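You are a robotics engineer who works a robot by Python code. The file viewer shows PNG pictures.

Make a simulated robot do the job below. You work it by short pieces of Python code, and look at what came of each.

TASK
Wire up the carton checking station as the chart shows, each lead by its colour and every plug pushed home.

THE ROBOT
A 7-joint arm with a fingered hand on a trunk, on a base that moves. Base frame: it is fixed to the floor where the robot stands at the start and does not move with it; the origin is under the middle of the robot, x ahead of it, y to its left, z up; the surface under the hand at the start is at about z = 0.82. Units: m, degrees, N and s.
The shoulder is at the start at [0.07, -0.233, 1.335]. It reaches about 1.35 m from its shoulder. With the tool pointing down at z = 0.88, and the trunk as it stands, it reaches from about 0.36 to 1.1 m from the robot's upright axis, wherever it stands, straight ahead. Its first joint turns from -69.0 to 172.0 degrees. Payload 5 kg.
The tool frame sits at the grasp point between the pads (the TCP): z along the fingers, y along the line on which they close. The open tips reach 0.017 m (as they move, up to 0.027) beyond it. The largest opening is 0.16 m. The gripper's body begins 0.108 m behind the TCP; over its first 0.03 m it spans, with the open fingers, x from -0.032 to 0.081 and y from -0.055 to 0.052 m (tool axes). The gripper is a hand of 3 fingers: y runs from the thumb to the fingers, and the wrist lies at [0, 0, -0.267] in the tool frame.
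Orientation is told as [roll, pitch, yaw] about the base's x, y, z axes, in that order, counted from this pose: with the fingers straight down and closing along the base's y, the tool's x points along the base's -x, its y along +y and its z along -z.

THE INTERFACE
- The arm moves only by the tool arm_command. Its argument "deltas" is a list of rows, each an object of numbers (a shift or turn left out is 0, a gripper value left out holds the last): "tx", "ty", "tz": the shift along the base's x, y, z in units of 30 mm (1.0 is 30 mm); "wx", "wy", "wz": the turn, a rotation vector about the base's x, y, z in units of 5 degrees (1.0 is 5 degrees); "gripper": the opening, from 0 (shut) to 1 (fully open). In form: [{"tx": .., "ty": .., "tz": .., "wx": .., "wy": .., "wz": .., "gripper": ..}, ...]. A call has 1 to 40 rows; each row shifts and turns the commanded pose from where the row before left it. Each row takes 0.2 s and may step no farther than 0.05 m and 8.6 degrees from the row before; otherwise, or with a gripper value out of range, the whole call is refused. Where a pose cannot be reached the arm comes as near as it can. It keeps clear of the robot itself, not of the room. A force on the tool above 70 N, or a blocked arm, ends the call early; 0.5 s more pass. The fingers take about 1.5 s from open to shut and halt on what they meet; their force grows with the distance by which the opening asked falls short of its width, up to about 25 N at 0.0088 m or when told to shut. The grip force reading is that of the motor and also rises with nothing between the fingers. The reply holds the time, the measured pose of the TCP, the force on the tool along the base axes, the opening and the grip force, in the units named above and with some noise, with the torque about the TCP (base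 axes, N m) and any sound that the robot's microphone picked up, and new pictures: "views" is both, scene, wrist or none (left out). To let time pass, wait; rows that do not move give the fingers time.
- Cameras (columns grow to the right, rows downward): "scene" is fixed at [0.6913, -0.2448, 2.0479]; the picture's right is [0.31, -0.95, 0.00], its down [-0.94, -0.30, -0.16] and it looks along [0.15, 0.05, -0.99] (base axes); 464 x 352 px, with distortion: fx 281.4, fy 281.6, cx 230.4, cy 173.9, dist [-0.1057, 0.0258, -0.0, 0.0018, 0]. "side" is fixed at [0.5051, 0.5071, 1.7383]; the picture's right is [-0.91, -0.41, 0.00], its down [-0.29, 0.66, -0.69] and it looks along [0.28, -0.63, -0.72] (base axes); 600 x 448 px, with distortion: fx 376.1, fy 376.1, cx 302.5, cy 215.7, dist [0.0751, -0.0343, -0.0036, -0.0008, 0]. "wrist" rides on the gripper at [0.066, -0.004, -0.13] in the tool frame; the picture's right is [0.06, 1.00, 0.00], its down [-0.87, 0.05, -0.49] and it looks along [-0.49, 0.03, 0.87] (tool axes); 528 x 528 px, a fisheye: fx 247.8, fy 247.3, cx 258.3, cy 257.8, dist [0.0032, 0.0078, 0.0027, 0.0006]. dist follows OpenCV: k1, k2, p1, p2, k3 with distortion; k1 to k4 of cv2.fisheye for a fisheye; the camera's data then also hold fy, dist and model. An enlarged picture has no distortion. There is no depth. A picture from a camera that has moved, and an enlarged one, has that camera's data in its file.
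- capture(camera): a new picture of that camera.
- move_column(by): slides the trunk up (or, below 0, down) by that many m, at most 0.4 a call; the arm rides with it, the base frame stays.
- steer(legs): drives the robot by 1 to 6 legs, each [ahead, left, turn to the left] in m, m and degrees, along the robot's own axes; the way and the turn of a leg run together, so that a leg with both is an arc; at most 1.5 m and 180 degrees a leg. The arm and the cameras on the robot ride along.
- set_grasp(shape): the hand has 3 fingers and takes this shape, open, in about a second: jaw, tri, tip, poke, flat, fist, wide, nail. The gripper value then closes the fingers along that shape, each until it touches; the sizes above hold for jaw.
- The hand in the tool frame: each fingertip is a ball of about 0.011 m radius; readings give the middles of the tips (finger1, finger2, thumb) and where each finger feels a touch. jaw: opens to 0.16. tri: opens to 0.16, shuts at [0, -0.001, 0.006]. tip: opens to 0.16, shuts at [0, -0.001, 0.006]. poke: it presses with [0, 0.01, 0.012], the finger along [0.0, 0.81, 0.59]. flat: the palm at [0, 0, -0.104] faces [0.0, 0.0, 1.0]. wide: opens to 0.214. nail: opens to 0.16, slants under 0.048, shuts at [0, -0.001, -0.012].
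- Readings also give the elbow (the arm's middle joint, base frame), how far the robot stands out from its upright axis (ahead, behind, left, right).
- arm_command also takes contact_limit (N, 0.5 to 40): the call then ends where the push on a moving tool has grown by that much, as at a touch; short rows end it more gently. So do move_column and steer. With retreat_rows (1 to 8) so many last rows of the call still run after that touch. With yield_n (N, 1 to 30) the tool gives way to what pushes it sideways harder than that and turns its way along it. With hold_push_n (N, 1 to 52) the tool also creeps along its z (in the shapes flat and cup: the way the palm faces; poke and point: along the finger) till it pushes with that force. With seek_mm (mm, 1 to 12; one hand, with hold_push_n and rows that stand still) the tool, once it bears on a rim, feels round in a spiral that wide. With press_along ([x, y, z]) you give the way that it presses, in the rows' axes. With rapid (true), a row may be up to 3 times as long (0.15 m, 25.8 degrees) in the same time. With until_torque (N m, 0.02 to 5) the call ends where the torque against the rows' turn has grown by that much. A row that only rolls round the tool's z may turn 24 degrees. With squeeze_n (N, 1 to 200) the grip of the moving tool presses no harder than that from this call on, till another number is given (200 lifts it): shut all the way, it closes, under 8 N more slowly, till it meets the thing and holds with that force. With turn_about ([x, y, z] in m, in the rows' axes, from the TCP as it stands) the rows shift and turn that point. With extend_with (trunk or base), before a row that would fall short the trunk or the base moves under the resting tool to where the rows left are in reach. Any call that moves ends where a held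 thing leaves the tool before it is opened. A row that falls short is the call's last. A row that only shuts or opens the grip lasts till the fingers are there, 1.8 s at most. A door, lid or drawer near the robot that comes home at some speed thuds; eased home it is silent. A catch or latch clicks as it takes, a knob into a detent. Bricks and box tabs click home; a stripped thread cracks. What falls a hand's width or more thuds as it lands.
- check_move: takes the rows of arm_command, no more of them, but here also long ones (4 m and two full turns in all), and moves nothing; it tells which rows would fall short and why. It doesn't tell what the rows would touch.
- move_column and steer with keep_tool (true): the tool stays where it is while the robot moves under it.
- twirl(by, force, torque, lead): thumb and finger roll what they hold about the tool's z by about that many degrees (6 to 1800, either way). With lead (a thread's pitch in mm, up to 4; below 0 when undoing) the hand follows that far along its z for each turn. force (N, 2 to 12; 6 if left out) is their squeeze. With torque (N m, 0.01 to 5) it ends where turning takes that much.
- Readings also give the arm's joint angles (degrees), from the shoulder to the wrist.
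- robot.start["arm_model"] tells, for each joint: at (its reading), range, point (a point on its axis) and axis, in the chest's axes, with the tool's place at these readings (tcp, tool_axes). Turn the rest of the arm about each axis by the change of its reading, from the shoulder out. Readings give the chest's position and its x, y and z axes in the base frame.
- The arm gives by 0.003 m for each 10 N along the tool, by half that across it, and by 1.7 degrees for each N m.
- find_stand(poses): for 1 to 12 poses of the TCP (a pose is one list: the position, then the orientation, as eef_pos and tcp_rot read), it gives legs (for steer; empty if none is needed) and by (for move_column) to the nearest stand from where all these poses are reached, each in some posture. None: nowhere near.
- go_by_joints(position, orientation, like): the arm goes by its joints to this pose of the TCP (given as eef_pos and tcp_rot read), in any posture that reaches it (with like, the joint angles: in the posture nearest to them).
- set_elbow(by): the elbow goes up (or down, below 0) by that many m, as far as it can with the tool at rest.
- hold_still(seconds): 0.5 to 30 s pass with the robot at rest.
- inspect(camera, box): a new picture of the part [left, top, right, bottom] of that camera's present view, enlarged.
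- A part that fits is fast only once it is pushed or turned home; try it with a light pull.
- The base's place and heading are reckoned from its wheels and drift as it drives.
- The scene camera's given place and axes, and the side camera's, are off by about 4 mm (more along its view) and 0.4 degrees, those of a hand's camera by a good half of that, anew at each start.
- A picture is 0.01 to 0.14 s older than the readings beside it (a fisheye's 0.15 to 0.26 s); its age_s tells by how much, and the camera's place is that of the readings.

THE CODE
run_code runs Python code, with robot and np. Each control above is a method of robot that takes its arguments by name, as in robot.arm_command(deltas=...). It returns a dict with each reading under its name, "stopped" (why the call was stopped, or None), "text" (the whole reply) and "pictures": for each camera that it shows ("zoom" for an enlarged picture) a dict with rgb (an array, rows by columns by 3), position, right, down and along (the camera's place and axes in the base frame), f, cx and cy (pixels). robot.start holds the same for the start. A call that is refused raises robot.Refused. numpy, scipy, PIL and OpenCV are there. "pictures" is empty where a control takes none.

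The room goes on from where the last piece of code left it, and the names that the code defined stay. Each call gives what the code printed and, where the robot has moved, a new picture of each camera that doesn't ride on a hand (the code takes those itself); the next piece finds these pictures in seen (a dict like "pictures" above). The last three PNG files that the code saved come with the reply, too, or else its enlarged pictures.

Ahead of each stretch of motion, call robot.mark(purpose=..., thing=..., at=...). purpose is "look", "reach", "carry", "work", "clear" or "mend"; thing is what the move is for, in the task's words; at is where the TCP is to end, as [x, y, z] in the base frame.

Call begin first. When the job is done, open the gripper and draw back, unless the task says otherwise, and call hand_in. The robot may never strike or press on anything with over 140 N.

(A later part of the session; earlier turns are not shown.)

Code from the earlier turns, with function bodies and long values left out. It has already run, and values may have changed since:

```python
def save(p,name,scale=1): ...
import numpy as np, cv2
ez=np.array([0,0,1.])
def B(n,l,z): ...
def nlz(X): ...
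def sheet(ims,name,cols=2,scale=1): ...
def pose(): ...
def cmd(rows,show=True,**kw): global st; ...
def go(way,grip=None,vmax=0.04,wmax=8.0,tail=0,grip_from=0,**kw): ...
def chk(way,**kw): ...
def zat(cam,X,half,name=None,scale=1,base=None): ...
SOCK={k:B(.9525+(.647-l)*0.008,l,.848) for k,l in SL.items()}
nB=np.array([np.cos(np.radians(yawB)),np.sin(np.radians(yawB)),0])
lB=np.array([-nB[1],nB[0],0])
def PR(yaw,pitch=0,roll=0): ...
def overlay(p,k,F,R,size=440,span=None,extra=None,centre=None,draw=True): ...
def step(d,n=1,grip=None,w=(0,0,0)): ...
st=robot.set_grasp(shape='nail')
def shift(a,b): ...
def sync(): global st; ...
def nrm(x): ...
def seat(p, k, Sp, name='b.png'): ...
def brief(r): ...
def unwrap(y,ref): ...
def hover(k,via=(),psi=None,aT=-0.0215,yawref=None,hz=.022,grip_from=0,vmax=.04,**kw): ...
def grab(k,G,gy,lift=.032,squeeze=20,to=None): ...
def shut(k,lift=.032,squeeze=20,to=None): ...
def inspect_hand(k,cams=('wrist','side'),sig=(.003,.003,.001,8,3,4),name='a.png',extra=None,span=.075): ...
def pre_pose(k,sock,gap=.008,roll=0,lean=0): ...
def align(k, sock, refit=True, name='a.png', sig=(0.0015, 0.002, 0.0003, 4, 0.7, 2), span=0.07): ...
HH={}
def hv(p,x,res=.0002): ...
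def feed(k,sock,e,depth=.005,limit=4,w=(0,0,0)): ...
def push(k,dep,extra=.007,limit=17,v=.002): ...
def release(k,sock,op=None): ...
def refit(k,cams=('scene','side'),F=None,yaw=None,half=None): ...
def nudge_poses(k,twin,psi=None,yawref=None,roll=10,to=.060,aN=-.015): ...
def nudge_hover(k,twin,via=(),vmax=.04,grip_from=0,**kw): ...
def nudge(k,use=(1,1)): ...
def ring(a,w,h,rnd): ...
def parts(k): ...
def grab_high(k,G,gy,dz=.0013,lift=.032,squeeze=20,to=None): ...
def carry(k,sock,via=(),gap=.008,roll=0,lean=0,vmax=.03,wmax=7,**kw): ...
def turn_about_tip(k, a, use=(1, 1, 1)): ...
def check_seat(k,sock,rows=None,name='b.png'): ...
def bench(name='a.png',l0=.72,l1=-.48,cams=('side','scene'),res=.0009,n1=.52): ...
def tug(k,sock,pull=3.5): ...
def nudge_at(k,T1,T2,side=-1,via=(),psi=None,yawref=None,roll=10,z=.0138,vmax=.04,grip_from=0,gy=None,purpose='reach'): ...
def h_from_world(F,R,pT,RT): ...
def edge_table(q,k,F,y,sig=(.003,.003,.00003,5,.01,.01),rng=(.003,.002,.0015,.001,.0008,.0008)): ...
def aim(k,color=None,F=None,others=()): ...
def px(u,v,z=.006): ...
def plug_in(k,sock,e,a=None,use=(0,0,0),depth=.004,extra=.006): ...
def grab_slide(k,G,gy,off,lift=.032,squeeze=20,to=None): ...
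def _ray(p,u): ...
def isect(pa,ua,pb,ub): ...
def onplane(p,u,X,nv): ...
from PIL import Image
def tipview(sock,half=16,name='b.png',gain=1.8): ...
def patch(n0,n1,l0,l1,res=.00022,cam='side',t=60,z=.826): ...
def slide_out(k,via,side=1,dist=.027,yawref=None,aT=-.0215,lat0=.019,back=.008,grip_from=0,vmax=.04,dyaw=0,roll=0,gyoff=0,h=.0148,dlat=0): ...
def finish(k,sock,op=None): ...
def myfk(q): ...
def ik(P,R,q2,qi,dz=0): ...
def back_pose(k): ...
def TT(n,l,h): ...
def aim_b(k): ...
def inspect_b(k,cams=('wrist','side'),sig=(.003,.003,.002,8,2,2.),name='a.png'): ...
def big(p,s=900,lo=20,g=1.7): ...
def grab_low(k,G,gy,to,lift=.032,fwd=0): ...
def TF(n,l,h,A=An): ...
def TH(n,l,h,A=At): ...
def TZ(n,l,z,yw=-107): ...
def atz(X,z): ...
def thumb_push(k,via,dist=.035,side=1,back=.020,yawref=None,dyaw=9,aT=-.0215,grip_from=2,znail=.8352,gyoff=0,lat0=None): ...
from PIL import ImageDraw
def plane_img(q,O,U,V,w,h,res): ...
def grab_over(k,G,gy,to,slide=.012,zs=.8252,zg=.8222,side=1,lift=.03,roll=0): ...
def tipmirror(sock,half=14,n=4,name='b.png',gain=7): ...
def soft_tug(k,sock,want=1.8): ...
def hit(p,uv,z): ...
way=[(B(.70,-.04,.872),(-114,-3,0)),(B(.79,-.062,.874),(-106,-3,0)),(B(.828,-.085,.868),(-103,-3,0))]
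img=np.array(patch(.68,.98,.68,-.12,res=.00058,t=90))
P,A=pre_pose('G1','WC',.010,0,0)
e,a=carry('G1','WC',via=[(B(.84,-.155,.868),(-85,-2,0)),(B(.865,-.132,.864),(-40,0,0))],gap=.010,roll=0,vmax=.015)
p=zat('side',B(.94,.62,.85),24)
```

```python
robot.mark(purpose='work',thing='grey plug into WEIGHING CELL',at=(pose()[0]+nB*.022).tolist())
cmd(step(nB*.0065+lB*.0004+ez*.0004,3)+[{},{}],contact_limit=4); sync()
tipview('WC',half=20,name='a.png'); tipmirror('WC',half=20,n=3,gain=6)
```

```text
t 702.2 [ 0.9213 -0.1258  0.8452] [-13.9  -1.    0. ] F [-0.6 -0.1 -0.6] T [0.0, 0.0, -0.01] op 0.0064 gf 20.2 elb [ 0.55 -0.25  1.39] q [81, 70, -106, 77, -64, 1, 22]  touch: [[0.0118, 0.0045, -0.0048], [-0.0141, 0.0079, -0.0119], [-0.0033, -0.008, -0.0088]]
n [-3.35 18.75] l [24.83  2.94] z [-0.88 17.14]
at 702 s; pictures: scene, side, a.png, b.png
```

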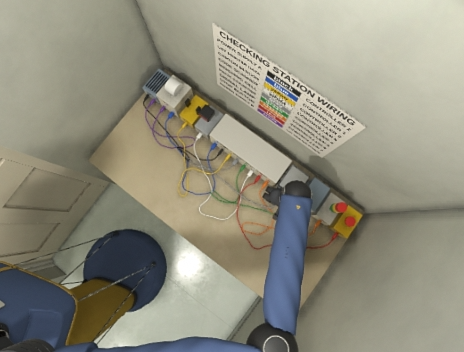

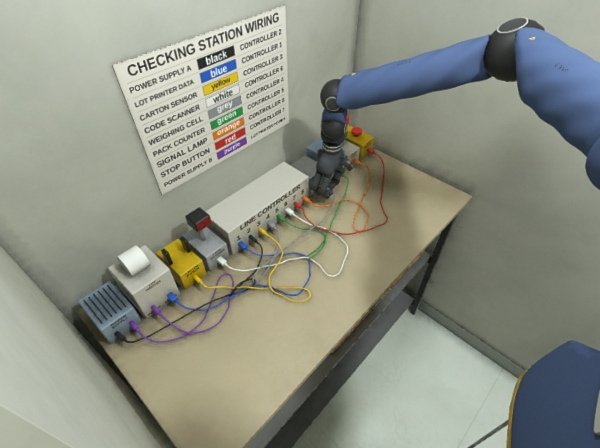

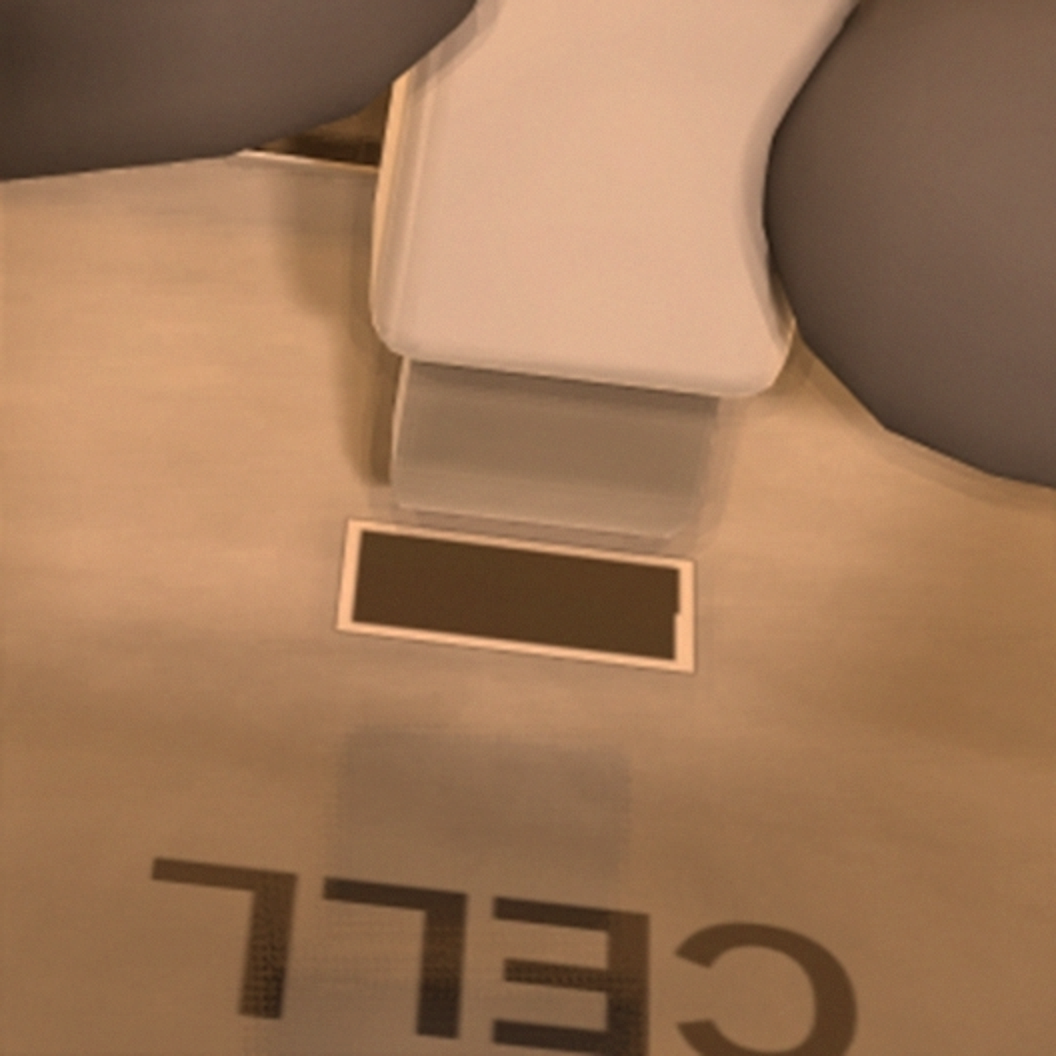

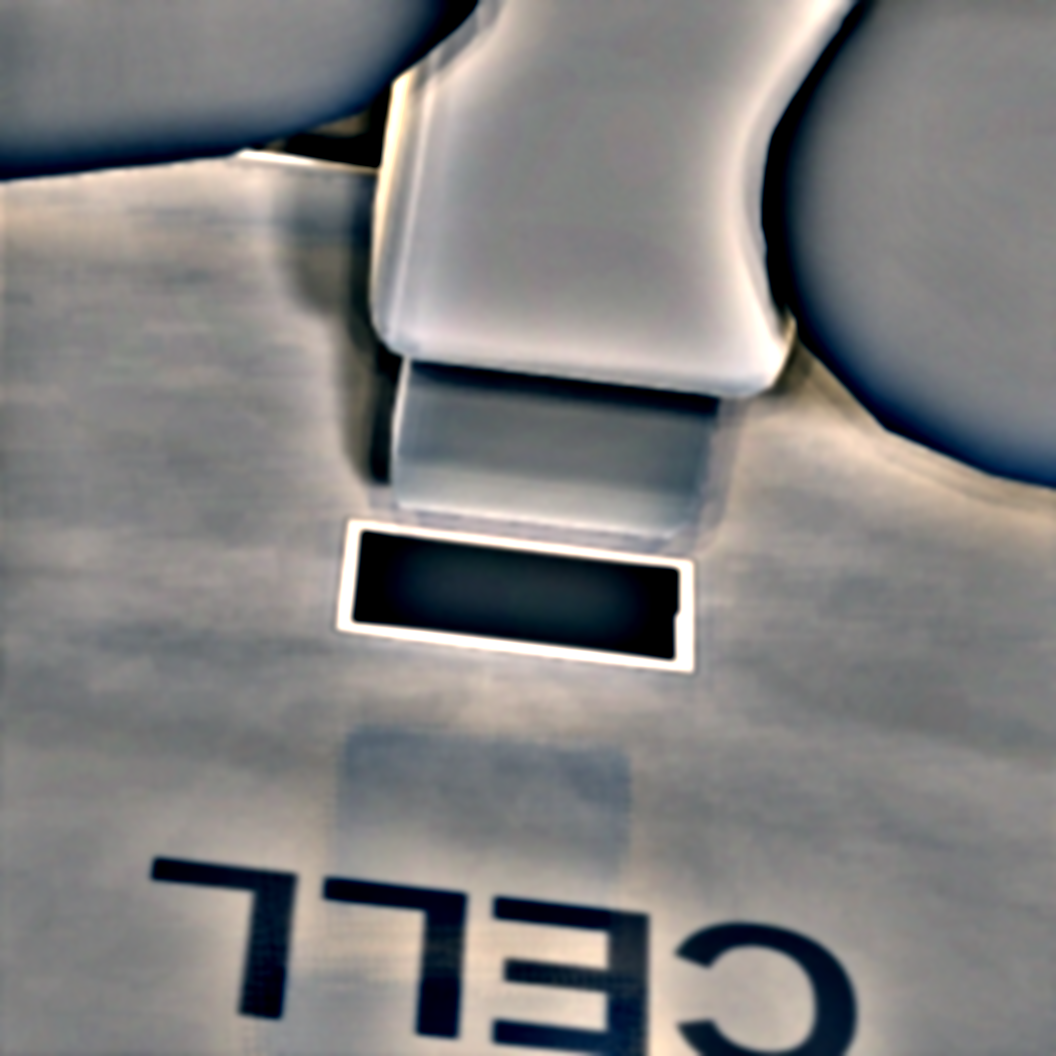

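```python
old=np.array(Image.open('c.png').convert('RGB'))
HH['G1']=np.array([-.0255,-.0023,-.0055,5.2,-.8,0]); inspect_hand('G1',cams=('wrist',),sig=(1e-5,1e-5,1e-5,.01,.01,.01),name='c.png'); new=np.array(Image.open('c.png').convert('RGB'))
sheet([np.clip(old*1.8,0,255).astype(np.uint8),np.clip(new*1.3,0,255).astype(np.uint8)],'a.png')
HH['G1']=np.array([-.0228,-.0026,-.0086,6,2,-1]); inspect_hand('G1',cams=('wrist',),sig=(.002,.003,.0002,8,6,1),name='b.png')
p=zat('side',pose()[0]+nB*.015,14); save(big(p,800,10,1.6),'c.png')
```

```text
hand fit F [-25.5  -2.3  -5.5] psi,pitch,roll [ 5.2 -0.8 -0. ] tip [-35.5  -3.2  -5.4] +- [0. 0. 0.] [0. 0. 0.]
hand fit F [-24.3  -2.6  -8.6] psi,pitch,roll [ 5.9  2.8 -0.9] tip [-34.2  -3.6  -9.1] +- [0.2 0.1 0.2] [0.3 1.1 0.9]
at 702 s; pictures: a.png, b.png, c.png
```

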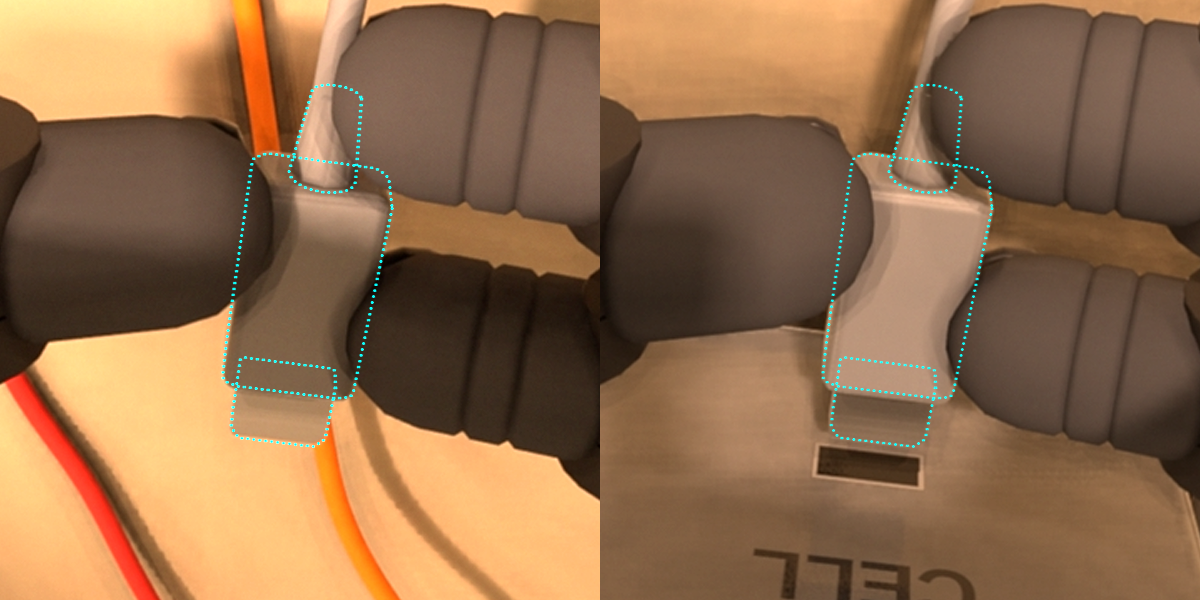

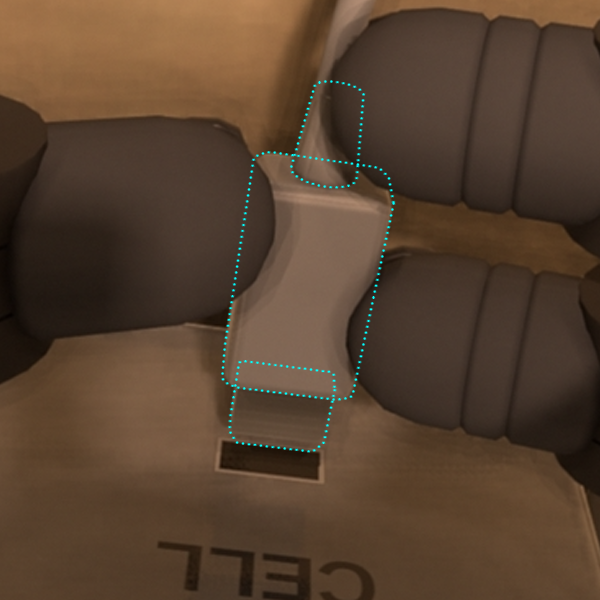

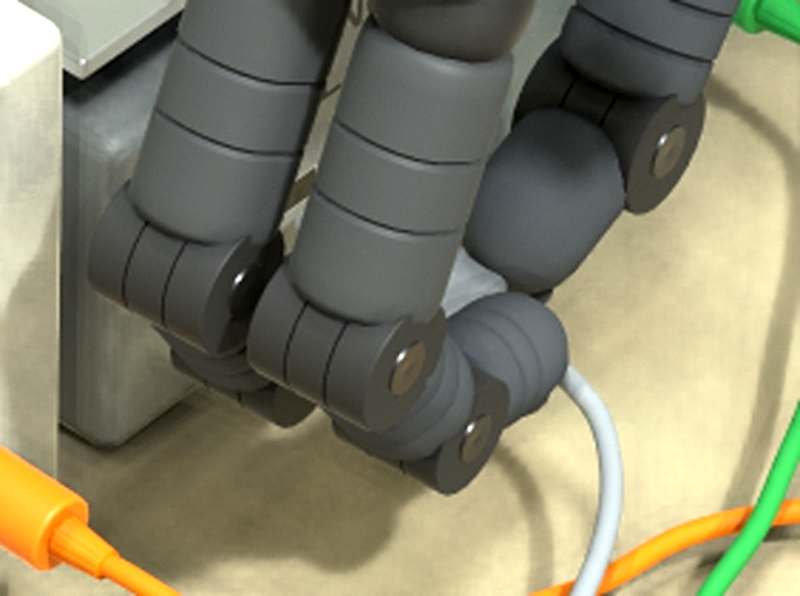

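```python
cmd(step(nB*.0035-ez*.0003,3,w=tuple(lB*3.0+nB*1.1+ez*.6))+[{},{}],contact_limit=4); sync()
tipview('WC',half=20,name='a.png'); tipmirror('WC',half=20,n=3,gain=6)
```

```text
t 703.4 [ 0.9235 -0.1248  0.846 ] [-13.3   2.    1.3] F [-0.3  0.3 -0.4] T [-0.02, 0.0, 0.0] op 0.0064 gf 20.2 elb [ 0.56 -0.24  1.39] q [81, 68, -106, 73, -67, 5, 19]  touch: [[0.0115, 0.0048, -0.005], [-0.0143, 0.0068, -0.0117], [-0.0034, -0.0083, -0.0088]]
n [-3.78 20.1 ] l [25.43  2.89] z [-0.12 16.61]
at 703 s; pictures: scene, side, a.png, b.png
```

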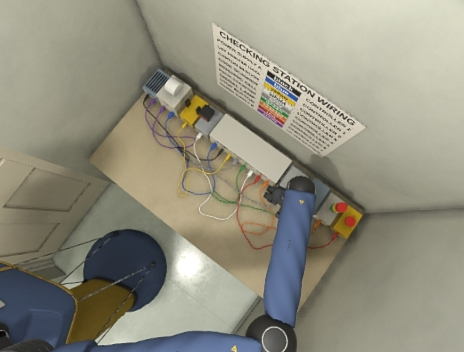

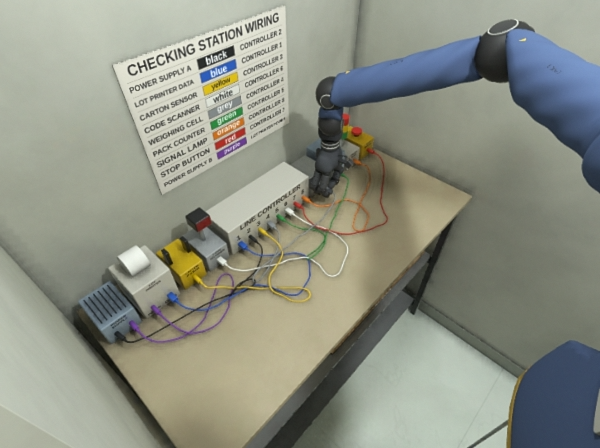

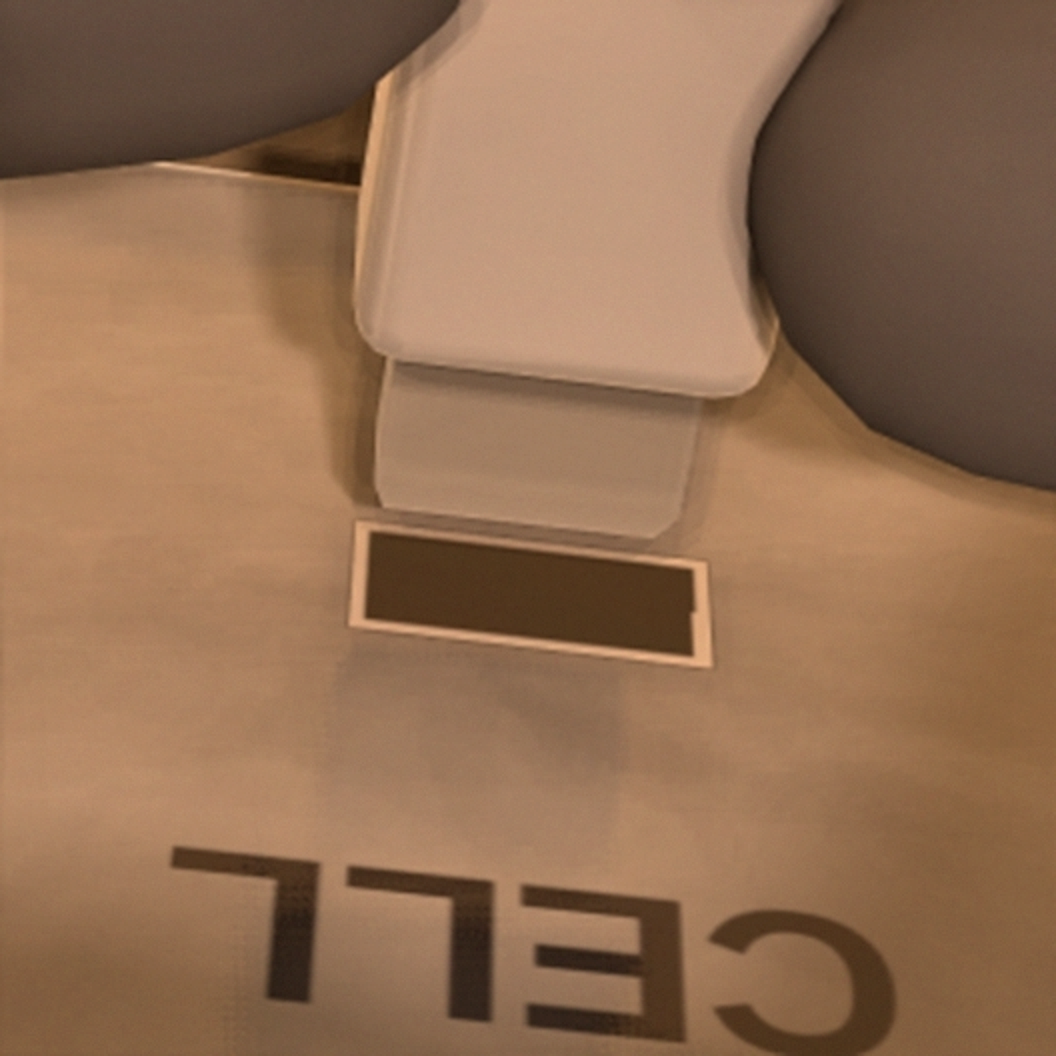

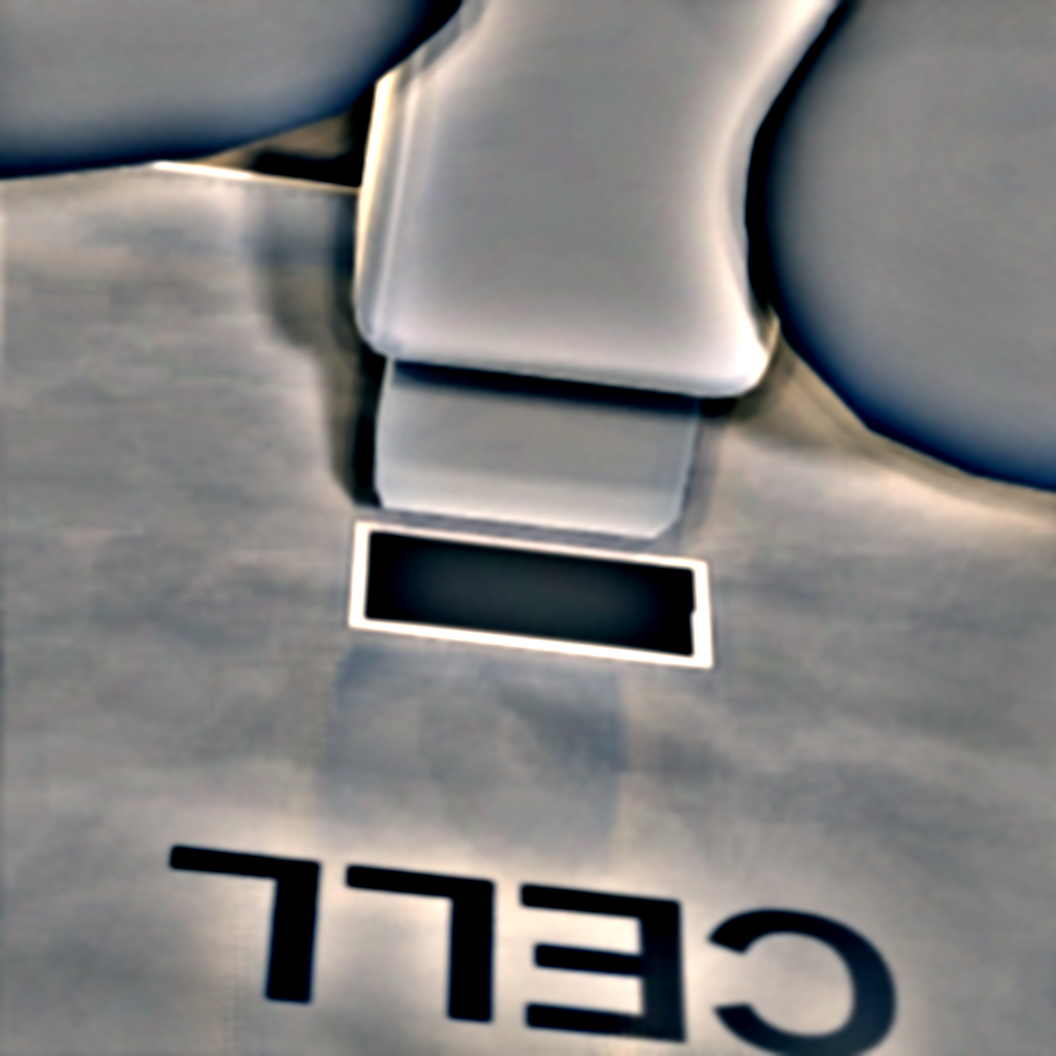

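```python
e=np.array([-.0047,-.0010,0.0])
dep=feed('G1','WC',e,depth=.005,limit=4); tipview('WC',half=22,gain=1.7); print(st['fingertips'])
```

```text
t 705.5 [ 0.9297 -0.1262  0.8444] [-13.2   2.1   1.3] F [ 1.6  0.5 -0.6] T [0.02, -0.01, 0.0] op 0.0059 gf 19.9 elb [ 0.56 -0.24  1.39] q [81, 68, -106, 72, -67, 5, 19] stopped in row 8: the force on the tool changed by as much a touch: [[0.0116, 0.0037, -0.0048], [-0.0137, 0.0067, -0.0112], [-0.0031, -0.0085, -0.0091]]
depth mm 1.8
n [-3.9 21. ] l [25.97  3.06] z [-0.03 16.09] [[0.0149, 0.0111, -0.0119], [-0.0153, 0.0149, -0.0113], [-0.0001, -0.0163, -0.0126]]
at 705 s; pictures: scene, side, b.png
```

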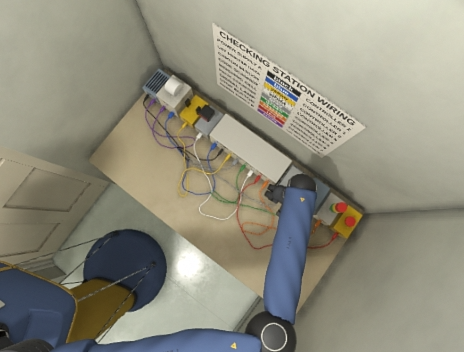

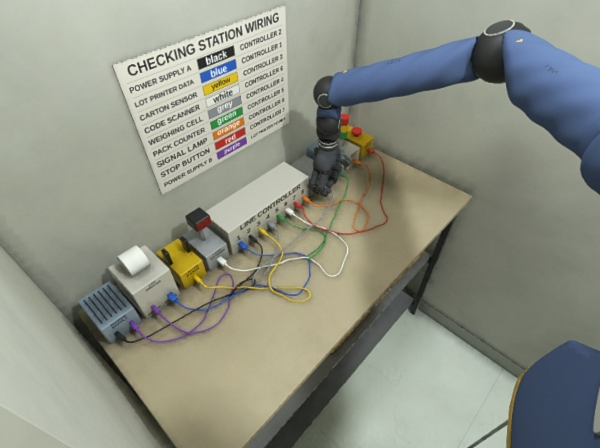

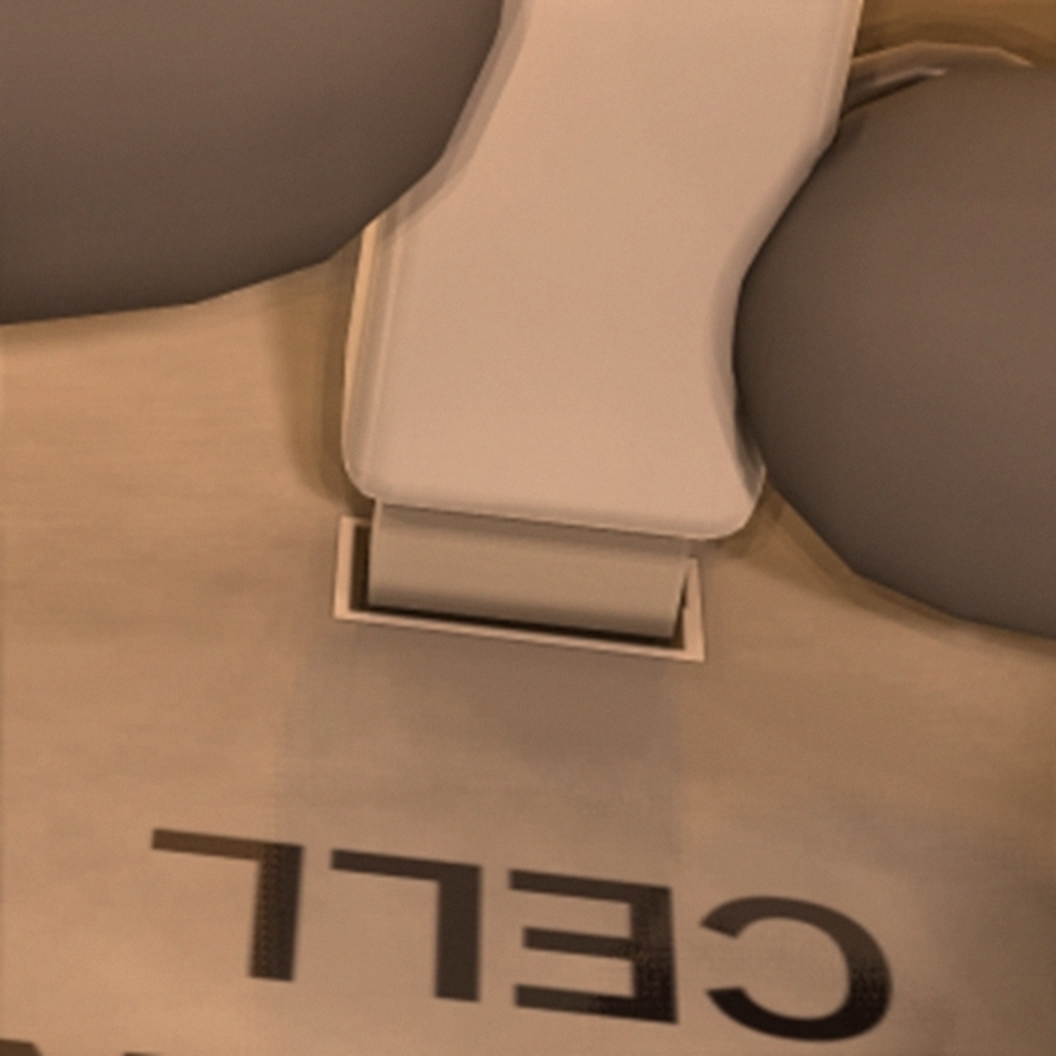

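```python
cmd([dict(gripper=0.0)],squeeze_n=25,show=False); P0=pose()[0]
cmd(step(nB*.013+ez*.0003,9)+[{},{}],contact_limit=20); sync(); print('snap' in st['text'],(pose()[0]-P0)@nB+dep); print(st['fingertips'])
p=zat('wrist',SOCK['WC']-nB*.004,30); save(big(p,800,0,1.6),'a.png'); g=check_seat('G1','WC')
```

```text
t 708.6 [ 0.9355 -0.1261  0.8458] [-13.4   2.2   1.3] F [-14.6   0.7   1.9] T [-0.03, -0.1, -0.02] op 0.005 gf 25.4 elb [ 0.57 -0.23  1.39] q [80, 67, -106, 70, -67, 6, 18]  touch: [[0.0115, 0.0036, -0.0039], [-0.014, 0.0073, -0.0109], [-0.003, -0.0077, -0.0093]] heard: snap
True 0.00839433112835736
[[0.0149, 0.0111, -0.0119], [-0.0153, 0.0149, -0.0113], [-0.0001, -0.0163, -0.0126]]
match 0.95 gap mm 0.2
at 709 s; pictures: scene, side, a.png, b.png
```

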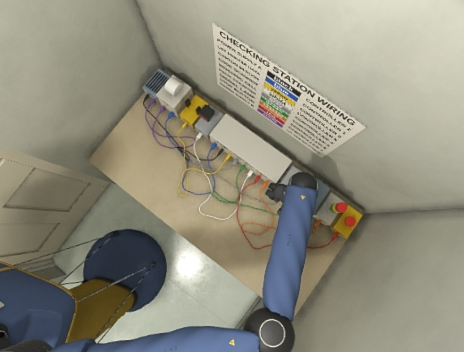

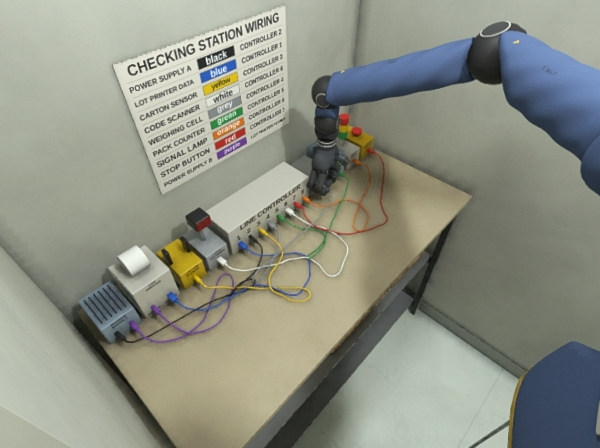

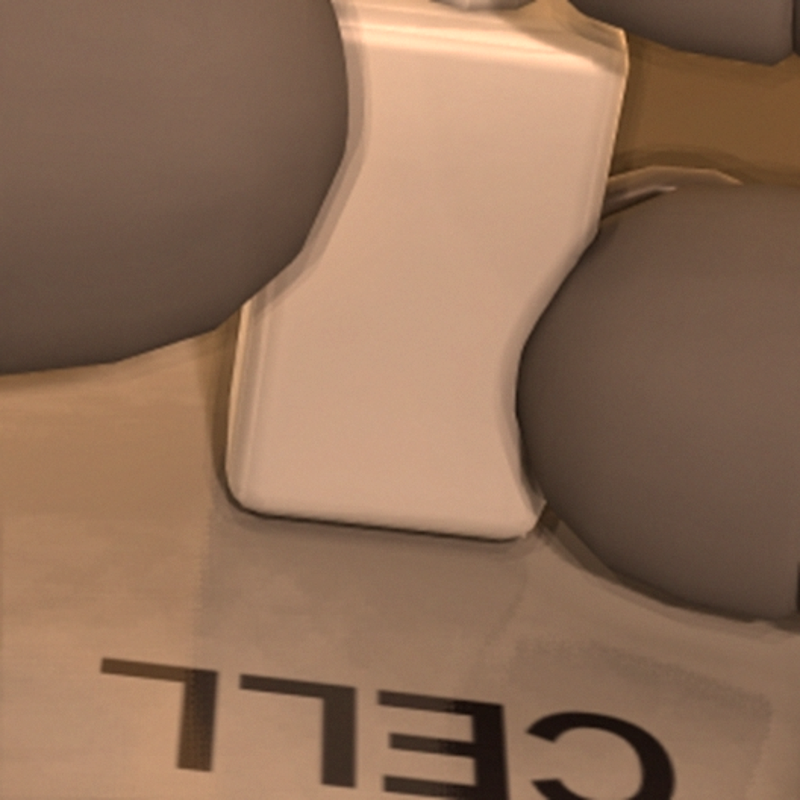

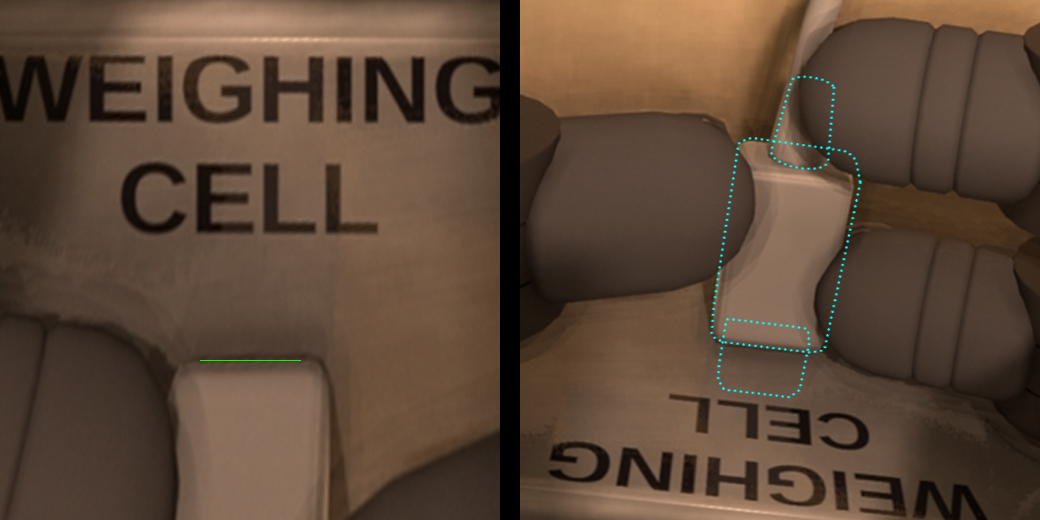

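```python
g,F=soft_tug('G1','WC',want=1.3); print(g,F)
if g<.0006 and F>1.0: release('G1','WC',op=.023); g=check_seat('G1','WC',name='c.png')
def sockviews(names,cam,half,size=420):
    out=[]
    for s in names:
        p=zat(cam,SOCK[s]-nB*.012,half); a=big(p,size,10,1.35); h=a.shape[0]; im=Image.fromarray(a); ImageDraw.Draw(im).text((4,4),s,fill=(255,0,0)); out.append(np.array(im))
    return out
print({k:nlz(v).round(4).tolist() for k,v in SOCK.items()})
sheet(sockviews(['A','B','PP','PD','CS','SC','1','2','3','4','5','6'],'side',12,400),'a.png',cols=4)
sheet(sockviews(['A','B','PP','PD','CS','SC','1','2','3','4','5','6'],'scene',8,400),'b.png',cols=4)
```

```text
t 709.5 [ 0.9354 -0.1258  0.8457] [-13.5   2.1   1.2] F [-7.8 -0.9  2.2] T [-0.02, -0.1, -0.1] op 0.005 gf 24.9 elb [ 0.57 -0.23  1.39] q [80, 67, -106, 70, -67, 6, 18]  touch: [[0.0126, 0.0038, -0.0035], [-0.0142, 0.0063, -0.0103], [-0.0021, -0.0083, -0.0083]]
t 710.4 [ 0.9352 -0.1256  0.8459] [-13.4   2.    1.3] F [-1.1 -1.9  0.9] T [-0.01, -0.04, -0.08] op 0.0049 gf 24.9 elb [ 0.57 -0.23  1.39] q [80, 67, -106, 71, -67, 6, 18]  touch: [[0.012, 0.0044, -0.004], [-0.0145, 0.0075, -0.0109], [-0.0034, -0.0078, -0.0084]]
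t 711.3 [ 0.9361 -0.125   0.845 ] [-13.4   2.    1.3] F [ 1.2 -2.8  0.6] T [0.02, 0.02, -0.07] op 0.0049 gf 24.9 elb [ 0.56 -0.23  1.38] q [80, 67, -106, 71, -67, 6, 18]  touch: [[0.0123, 0.004, -0.004], [-0.014, 0.0071, -0.0117], [-0.0032, -0.0079, -0.0085]]
t 712.2 [ 0.9361 -0.125   0.845 ] [-13.4   2.    1.3] F [ 2.  -2.1  0.9] T [0.04, 0.0, -0.08] op 0.0049 gf 25.2 elb [ 0.56 -0.23  1.38] q [80, 67, -106, 71, -67, 6, 18]  touch: [[0.0116, 0.0043, -0.004], [-0.0151, 0.0063, -0.0115], [-0.0026, -0.0087, -0.0078]]
match 0.96 gap mm 0.5
0.00045289276018124655 2.0203471190795868
t 713.2 [ 0.9354 -0.1249  0.845 ] [-13.2   2.2   1.2] F [ 0.5 -0.9  0.1] T [-0.02, 0.05, 0.0] op 0.0227 gf 0.1 elb [ 0.56 -0.23  1.38] q [80, 67, -106, 71, -67, 6, 18] 
match 0.97 gap mm 0.2
{'A': [0.9615, 0.6358, 0.8526], 'B': [0.9615, 0.5958, 0.8526], 'PP': [0.9614, 0.5357, 0.8525], 'PD': [0.9614, 0.4858, 0.8525], 'CS': [0.9613, 0.4061, 0.8526], 'SC': [0.9612, 0.3211, 0.8526], '1': [0.9611, 0.2414, 0.8526], '2': [0.9611, 0.2014, 0.8526], '3': [0.961, 0.1615, 0.8526], '4': [0.961, 0.1214, 0.8526], '5': [0.961, 0.0815, 0.8526], '6': [0.9609, 0.0414, 0.8526], '7': [0.9609, 0.0016, 0.8525], '8': [0.9608, -0.0384, 0.8526], 'WC': [0.9608, -0.1262, 0.8526], 'PC': [0.9607, -0.2232, 0.8526], 'SL': [0.9605, -0.3181, 0.8526], 'SB': [0.9605, -0.408, 0.8526]}
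at 713 s; pictures: scene, side, c.png, a.png, b.png
```

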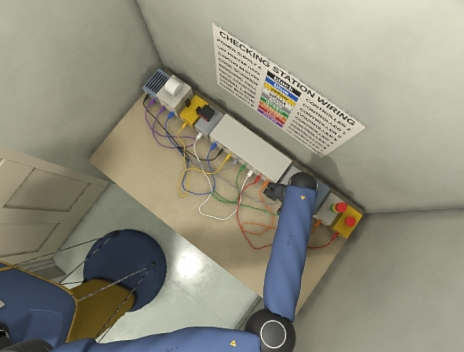

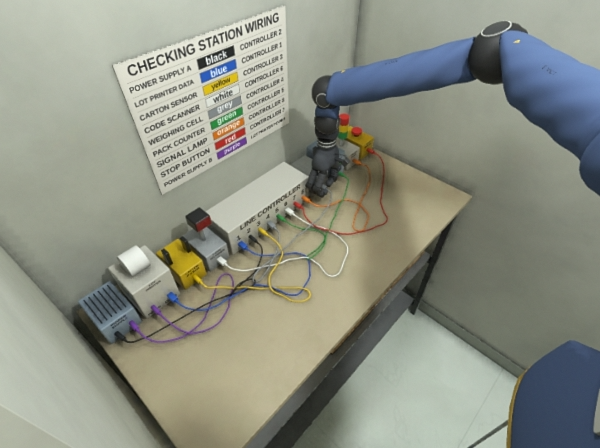

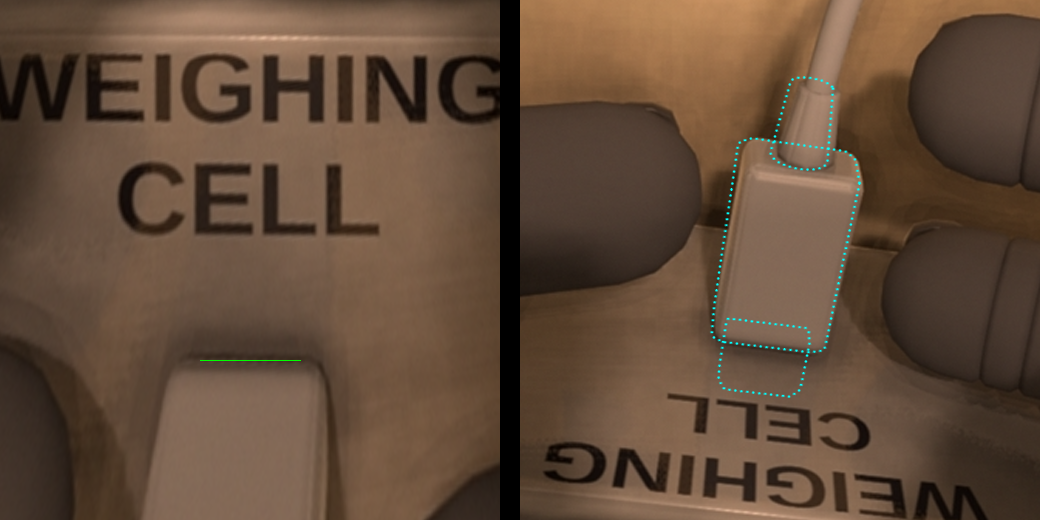

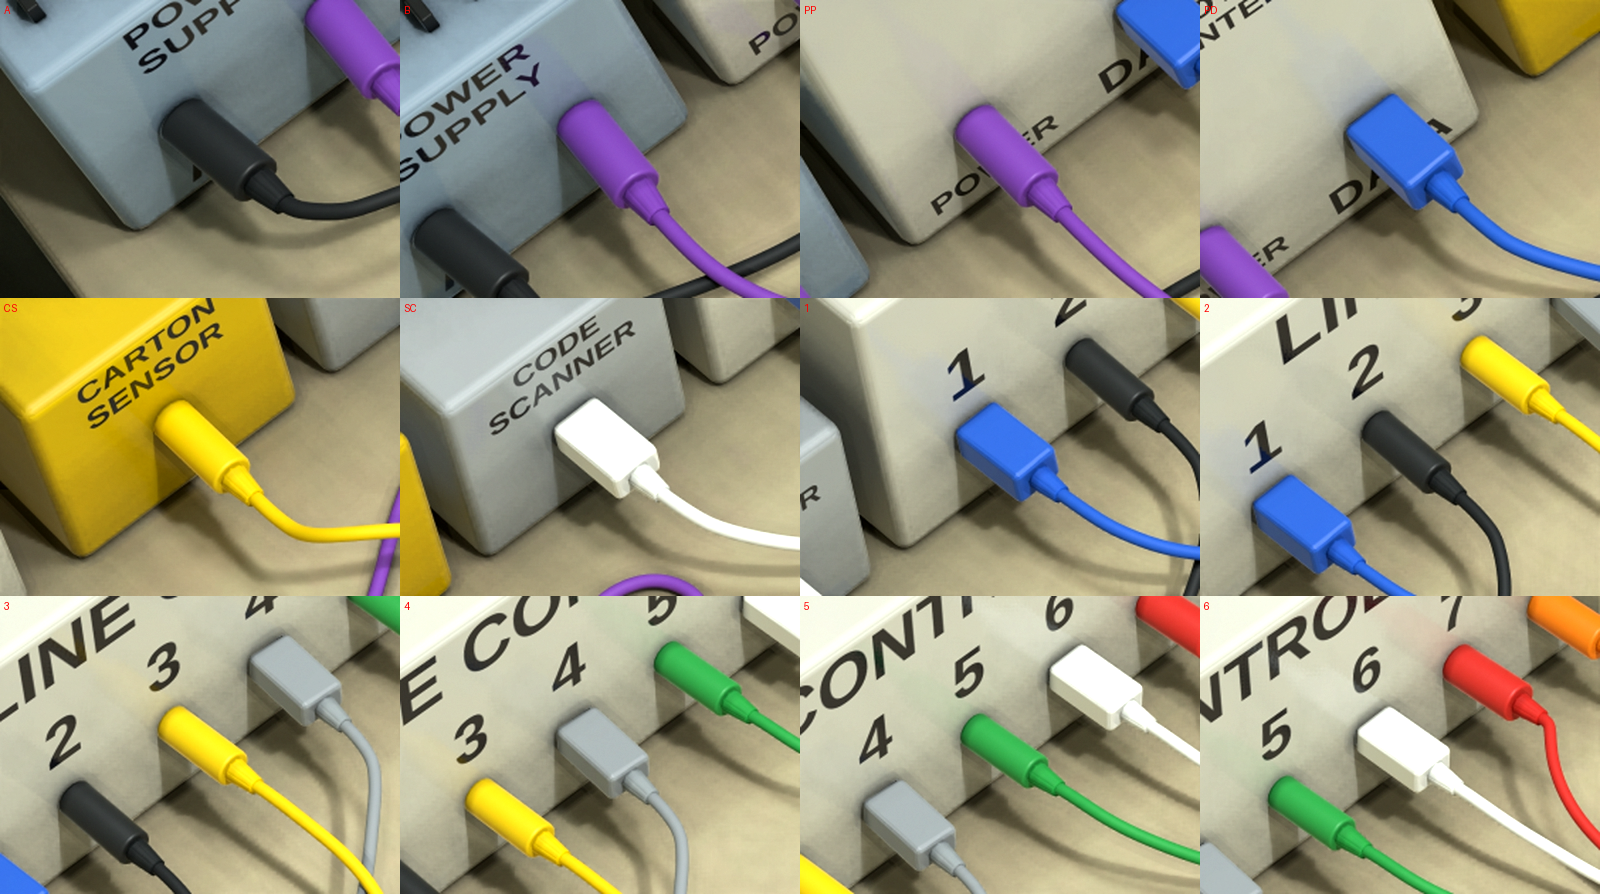

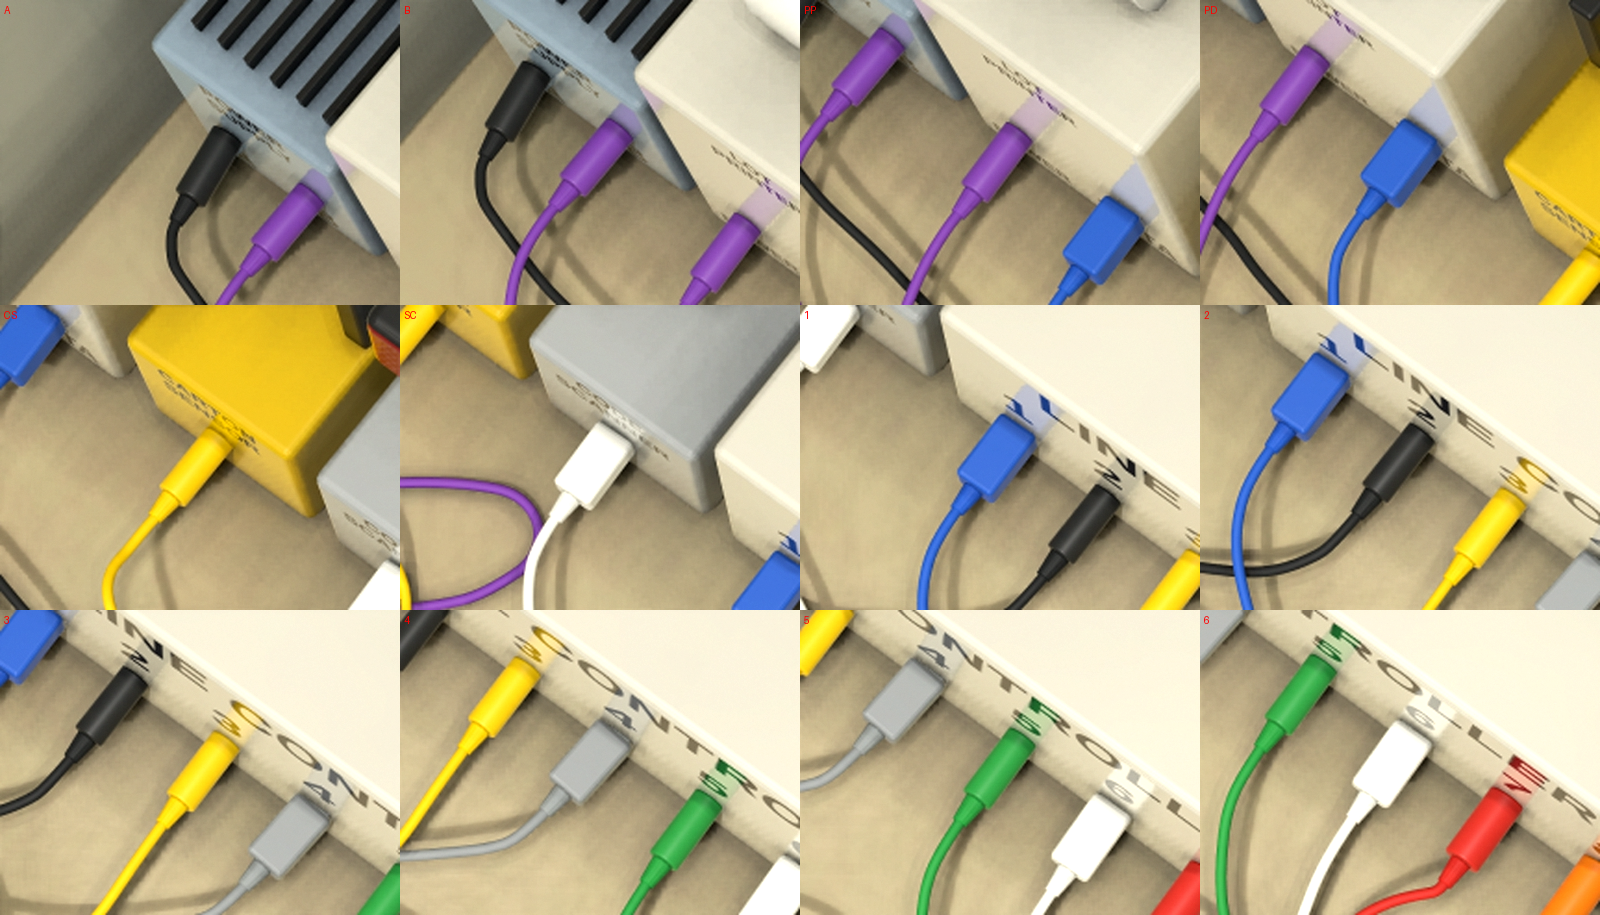

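```python
WHO={'A':'K2','B':'P2','PP':'P1','PD':'B2','CS':'Y1','SC':'W2','1':'B1','2':'K1','3':'Y2','4':'G2','5':'N1','6':'W1','7':'R1','8':'O2','WC':'G1','PC':'N2','SL':'O1','SB':'R2'}
def avgz(cam,X,half,n=4):
    ps=[zat(cam,X,half) for _ in range(n)]; p=dict(ps[0]); p['rgb']=np.mean([q['rgb'].astype(float) for q in ps],0).astype(np.uint8); return p
ims=[]
for cam,h in (('side',16),('scene',10)):
    for s in ('A','B'):
        p=avgz(cam,SOCK[s]-nB*.014,h); p['rgb']=np.clip((p['rgb']/255.)**.7*300-20,0,255).astype(np.uint8)
        ims.append(overlay(p,WHO[s],SOCK[s],PR(-19.2),size=650,span=.06))
sheet(ims,'a.png',cols=2)
p=avgz('side',(SOCK['A']+SOCK['B'])/2-nB*.008,14,6); save(np.clip((np.array(Image.fromarray(p['rgb']).resize((1400,1045),Image.BICUBIC))/255.)**.6*380-60,0,255).astype(np.uint8),'b.png')
```

```text
at 713 s; pictures: a.png, b.png
```

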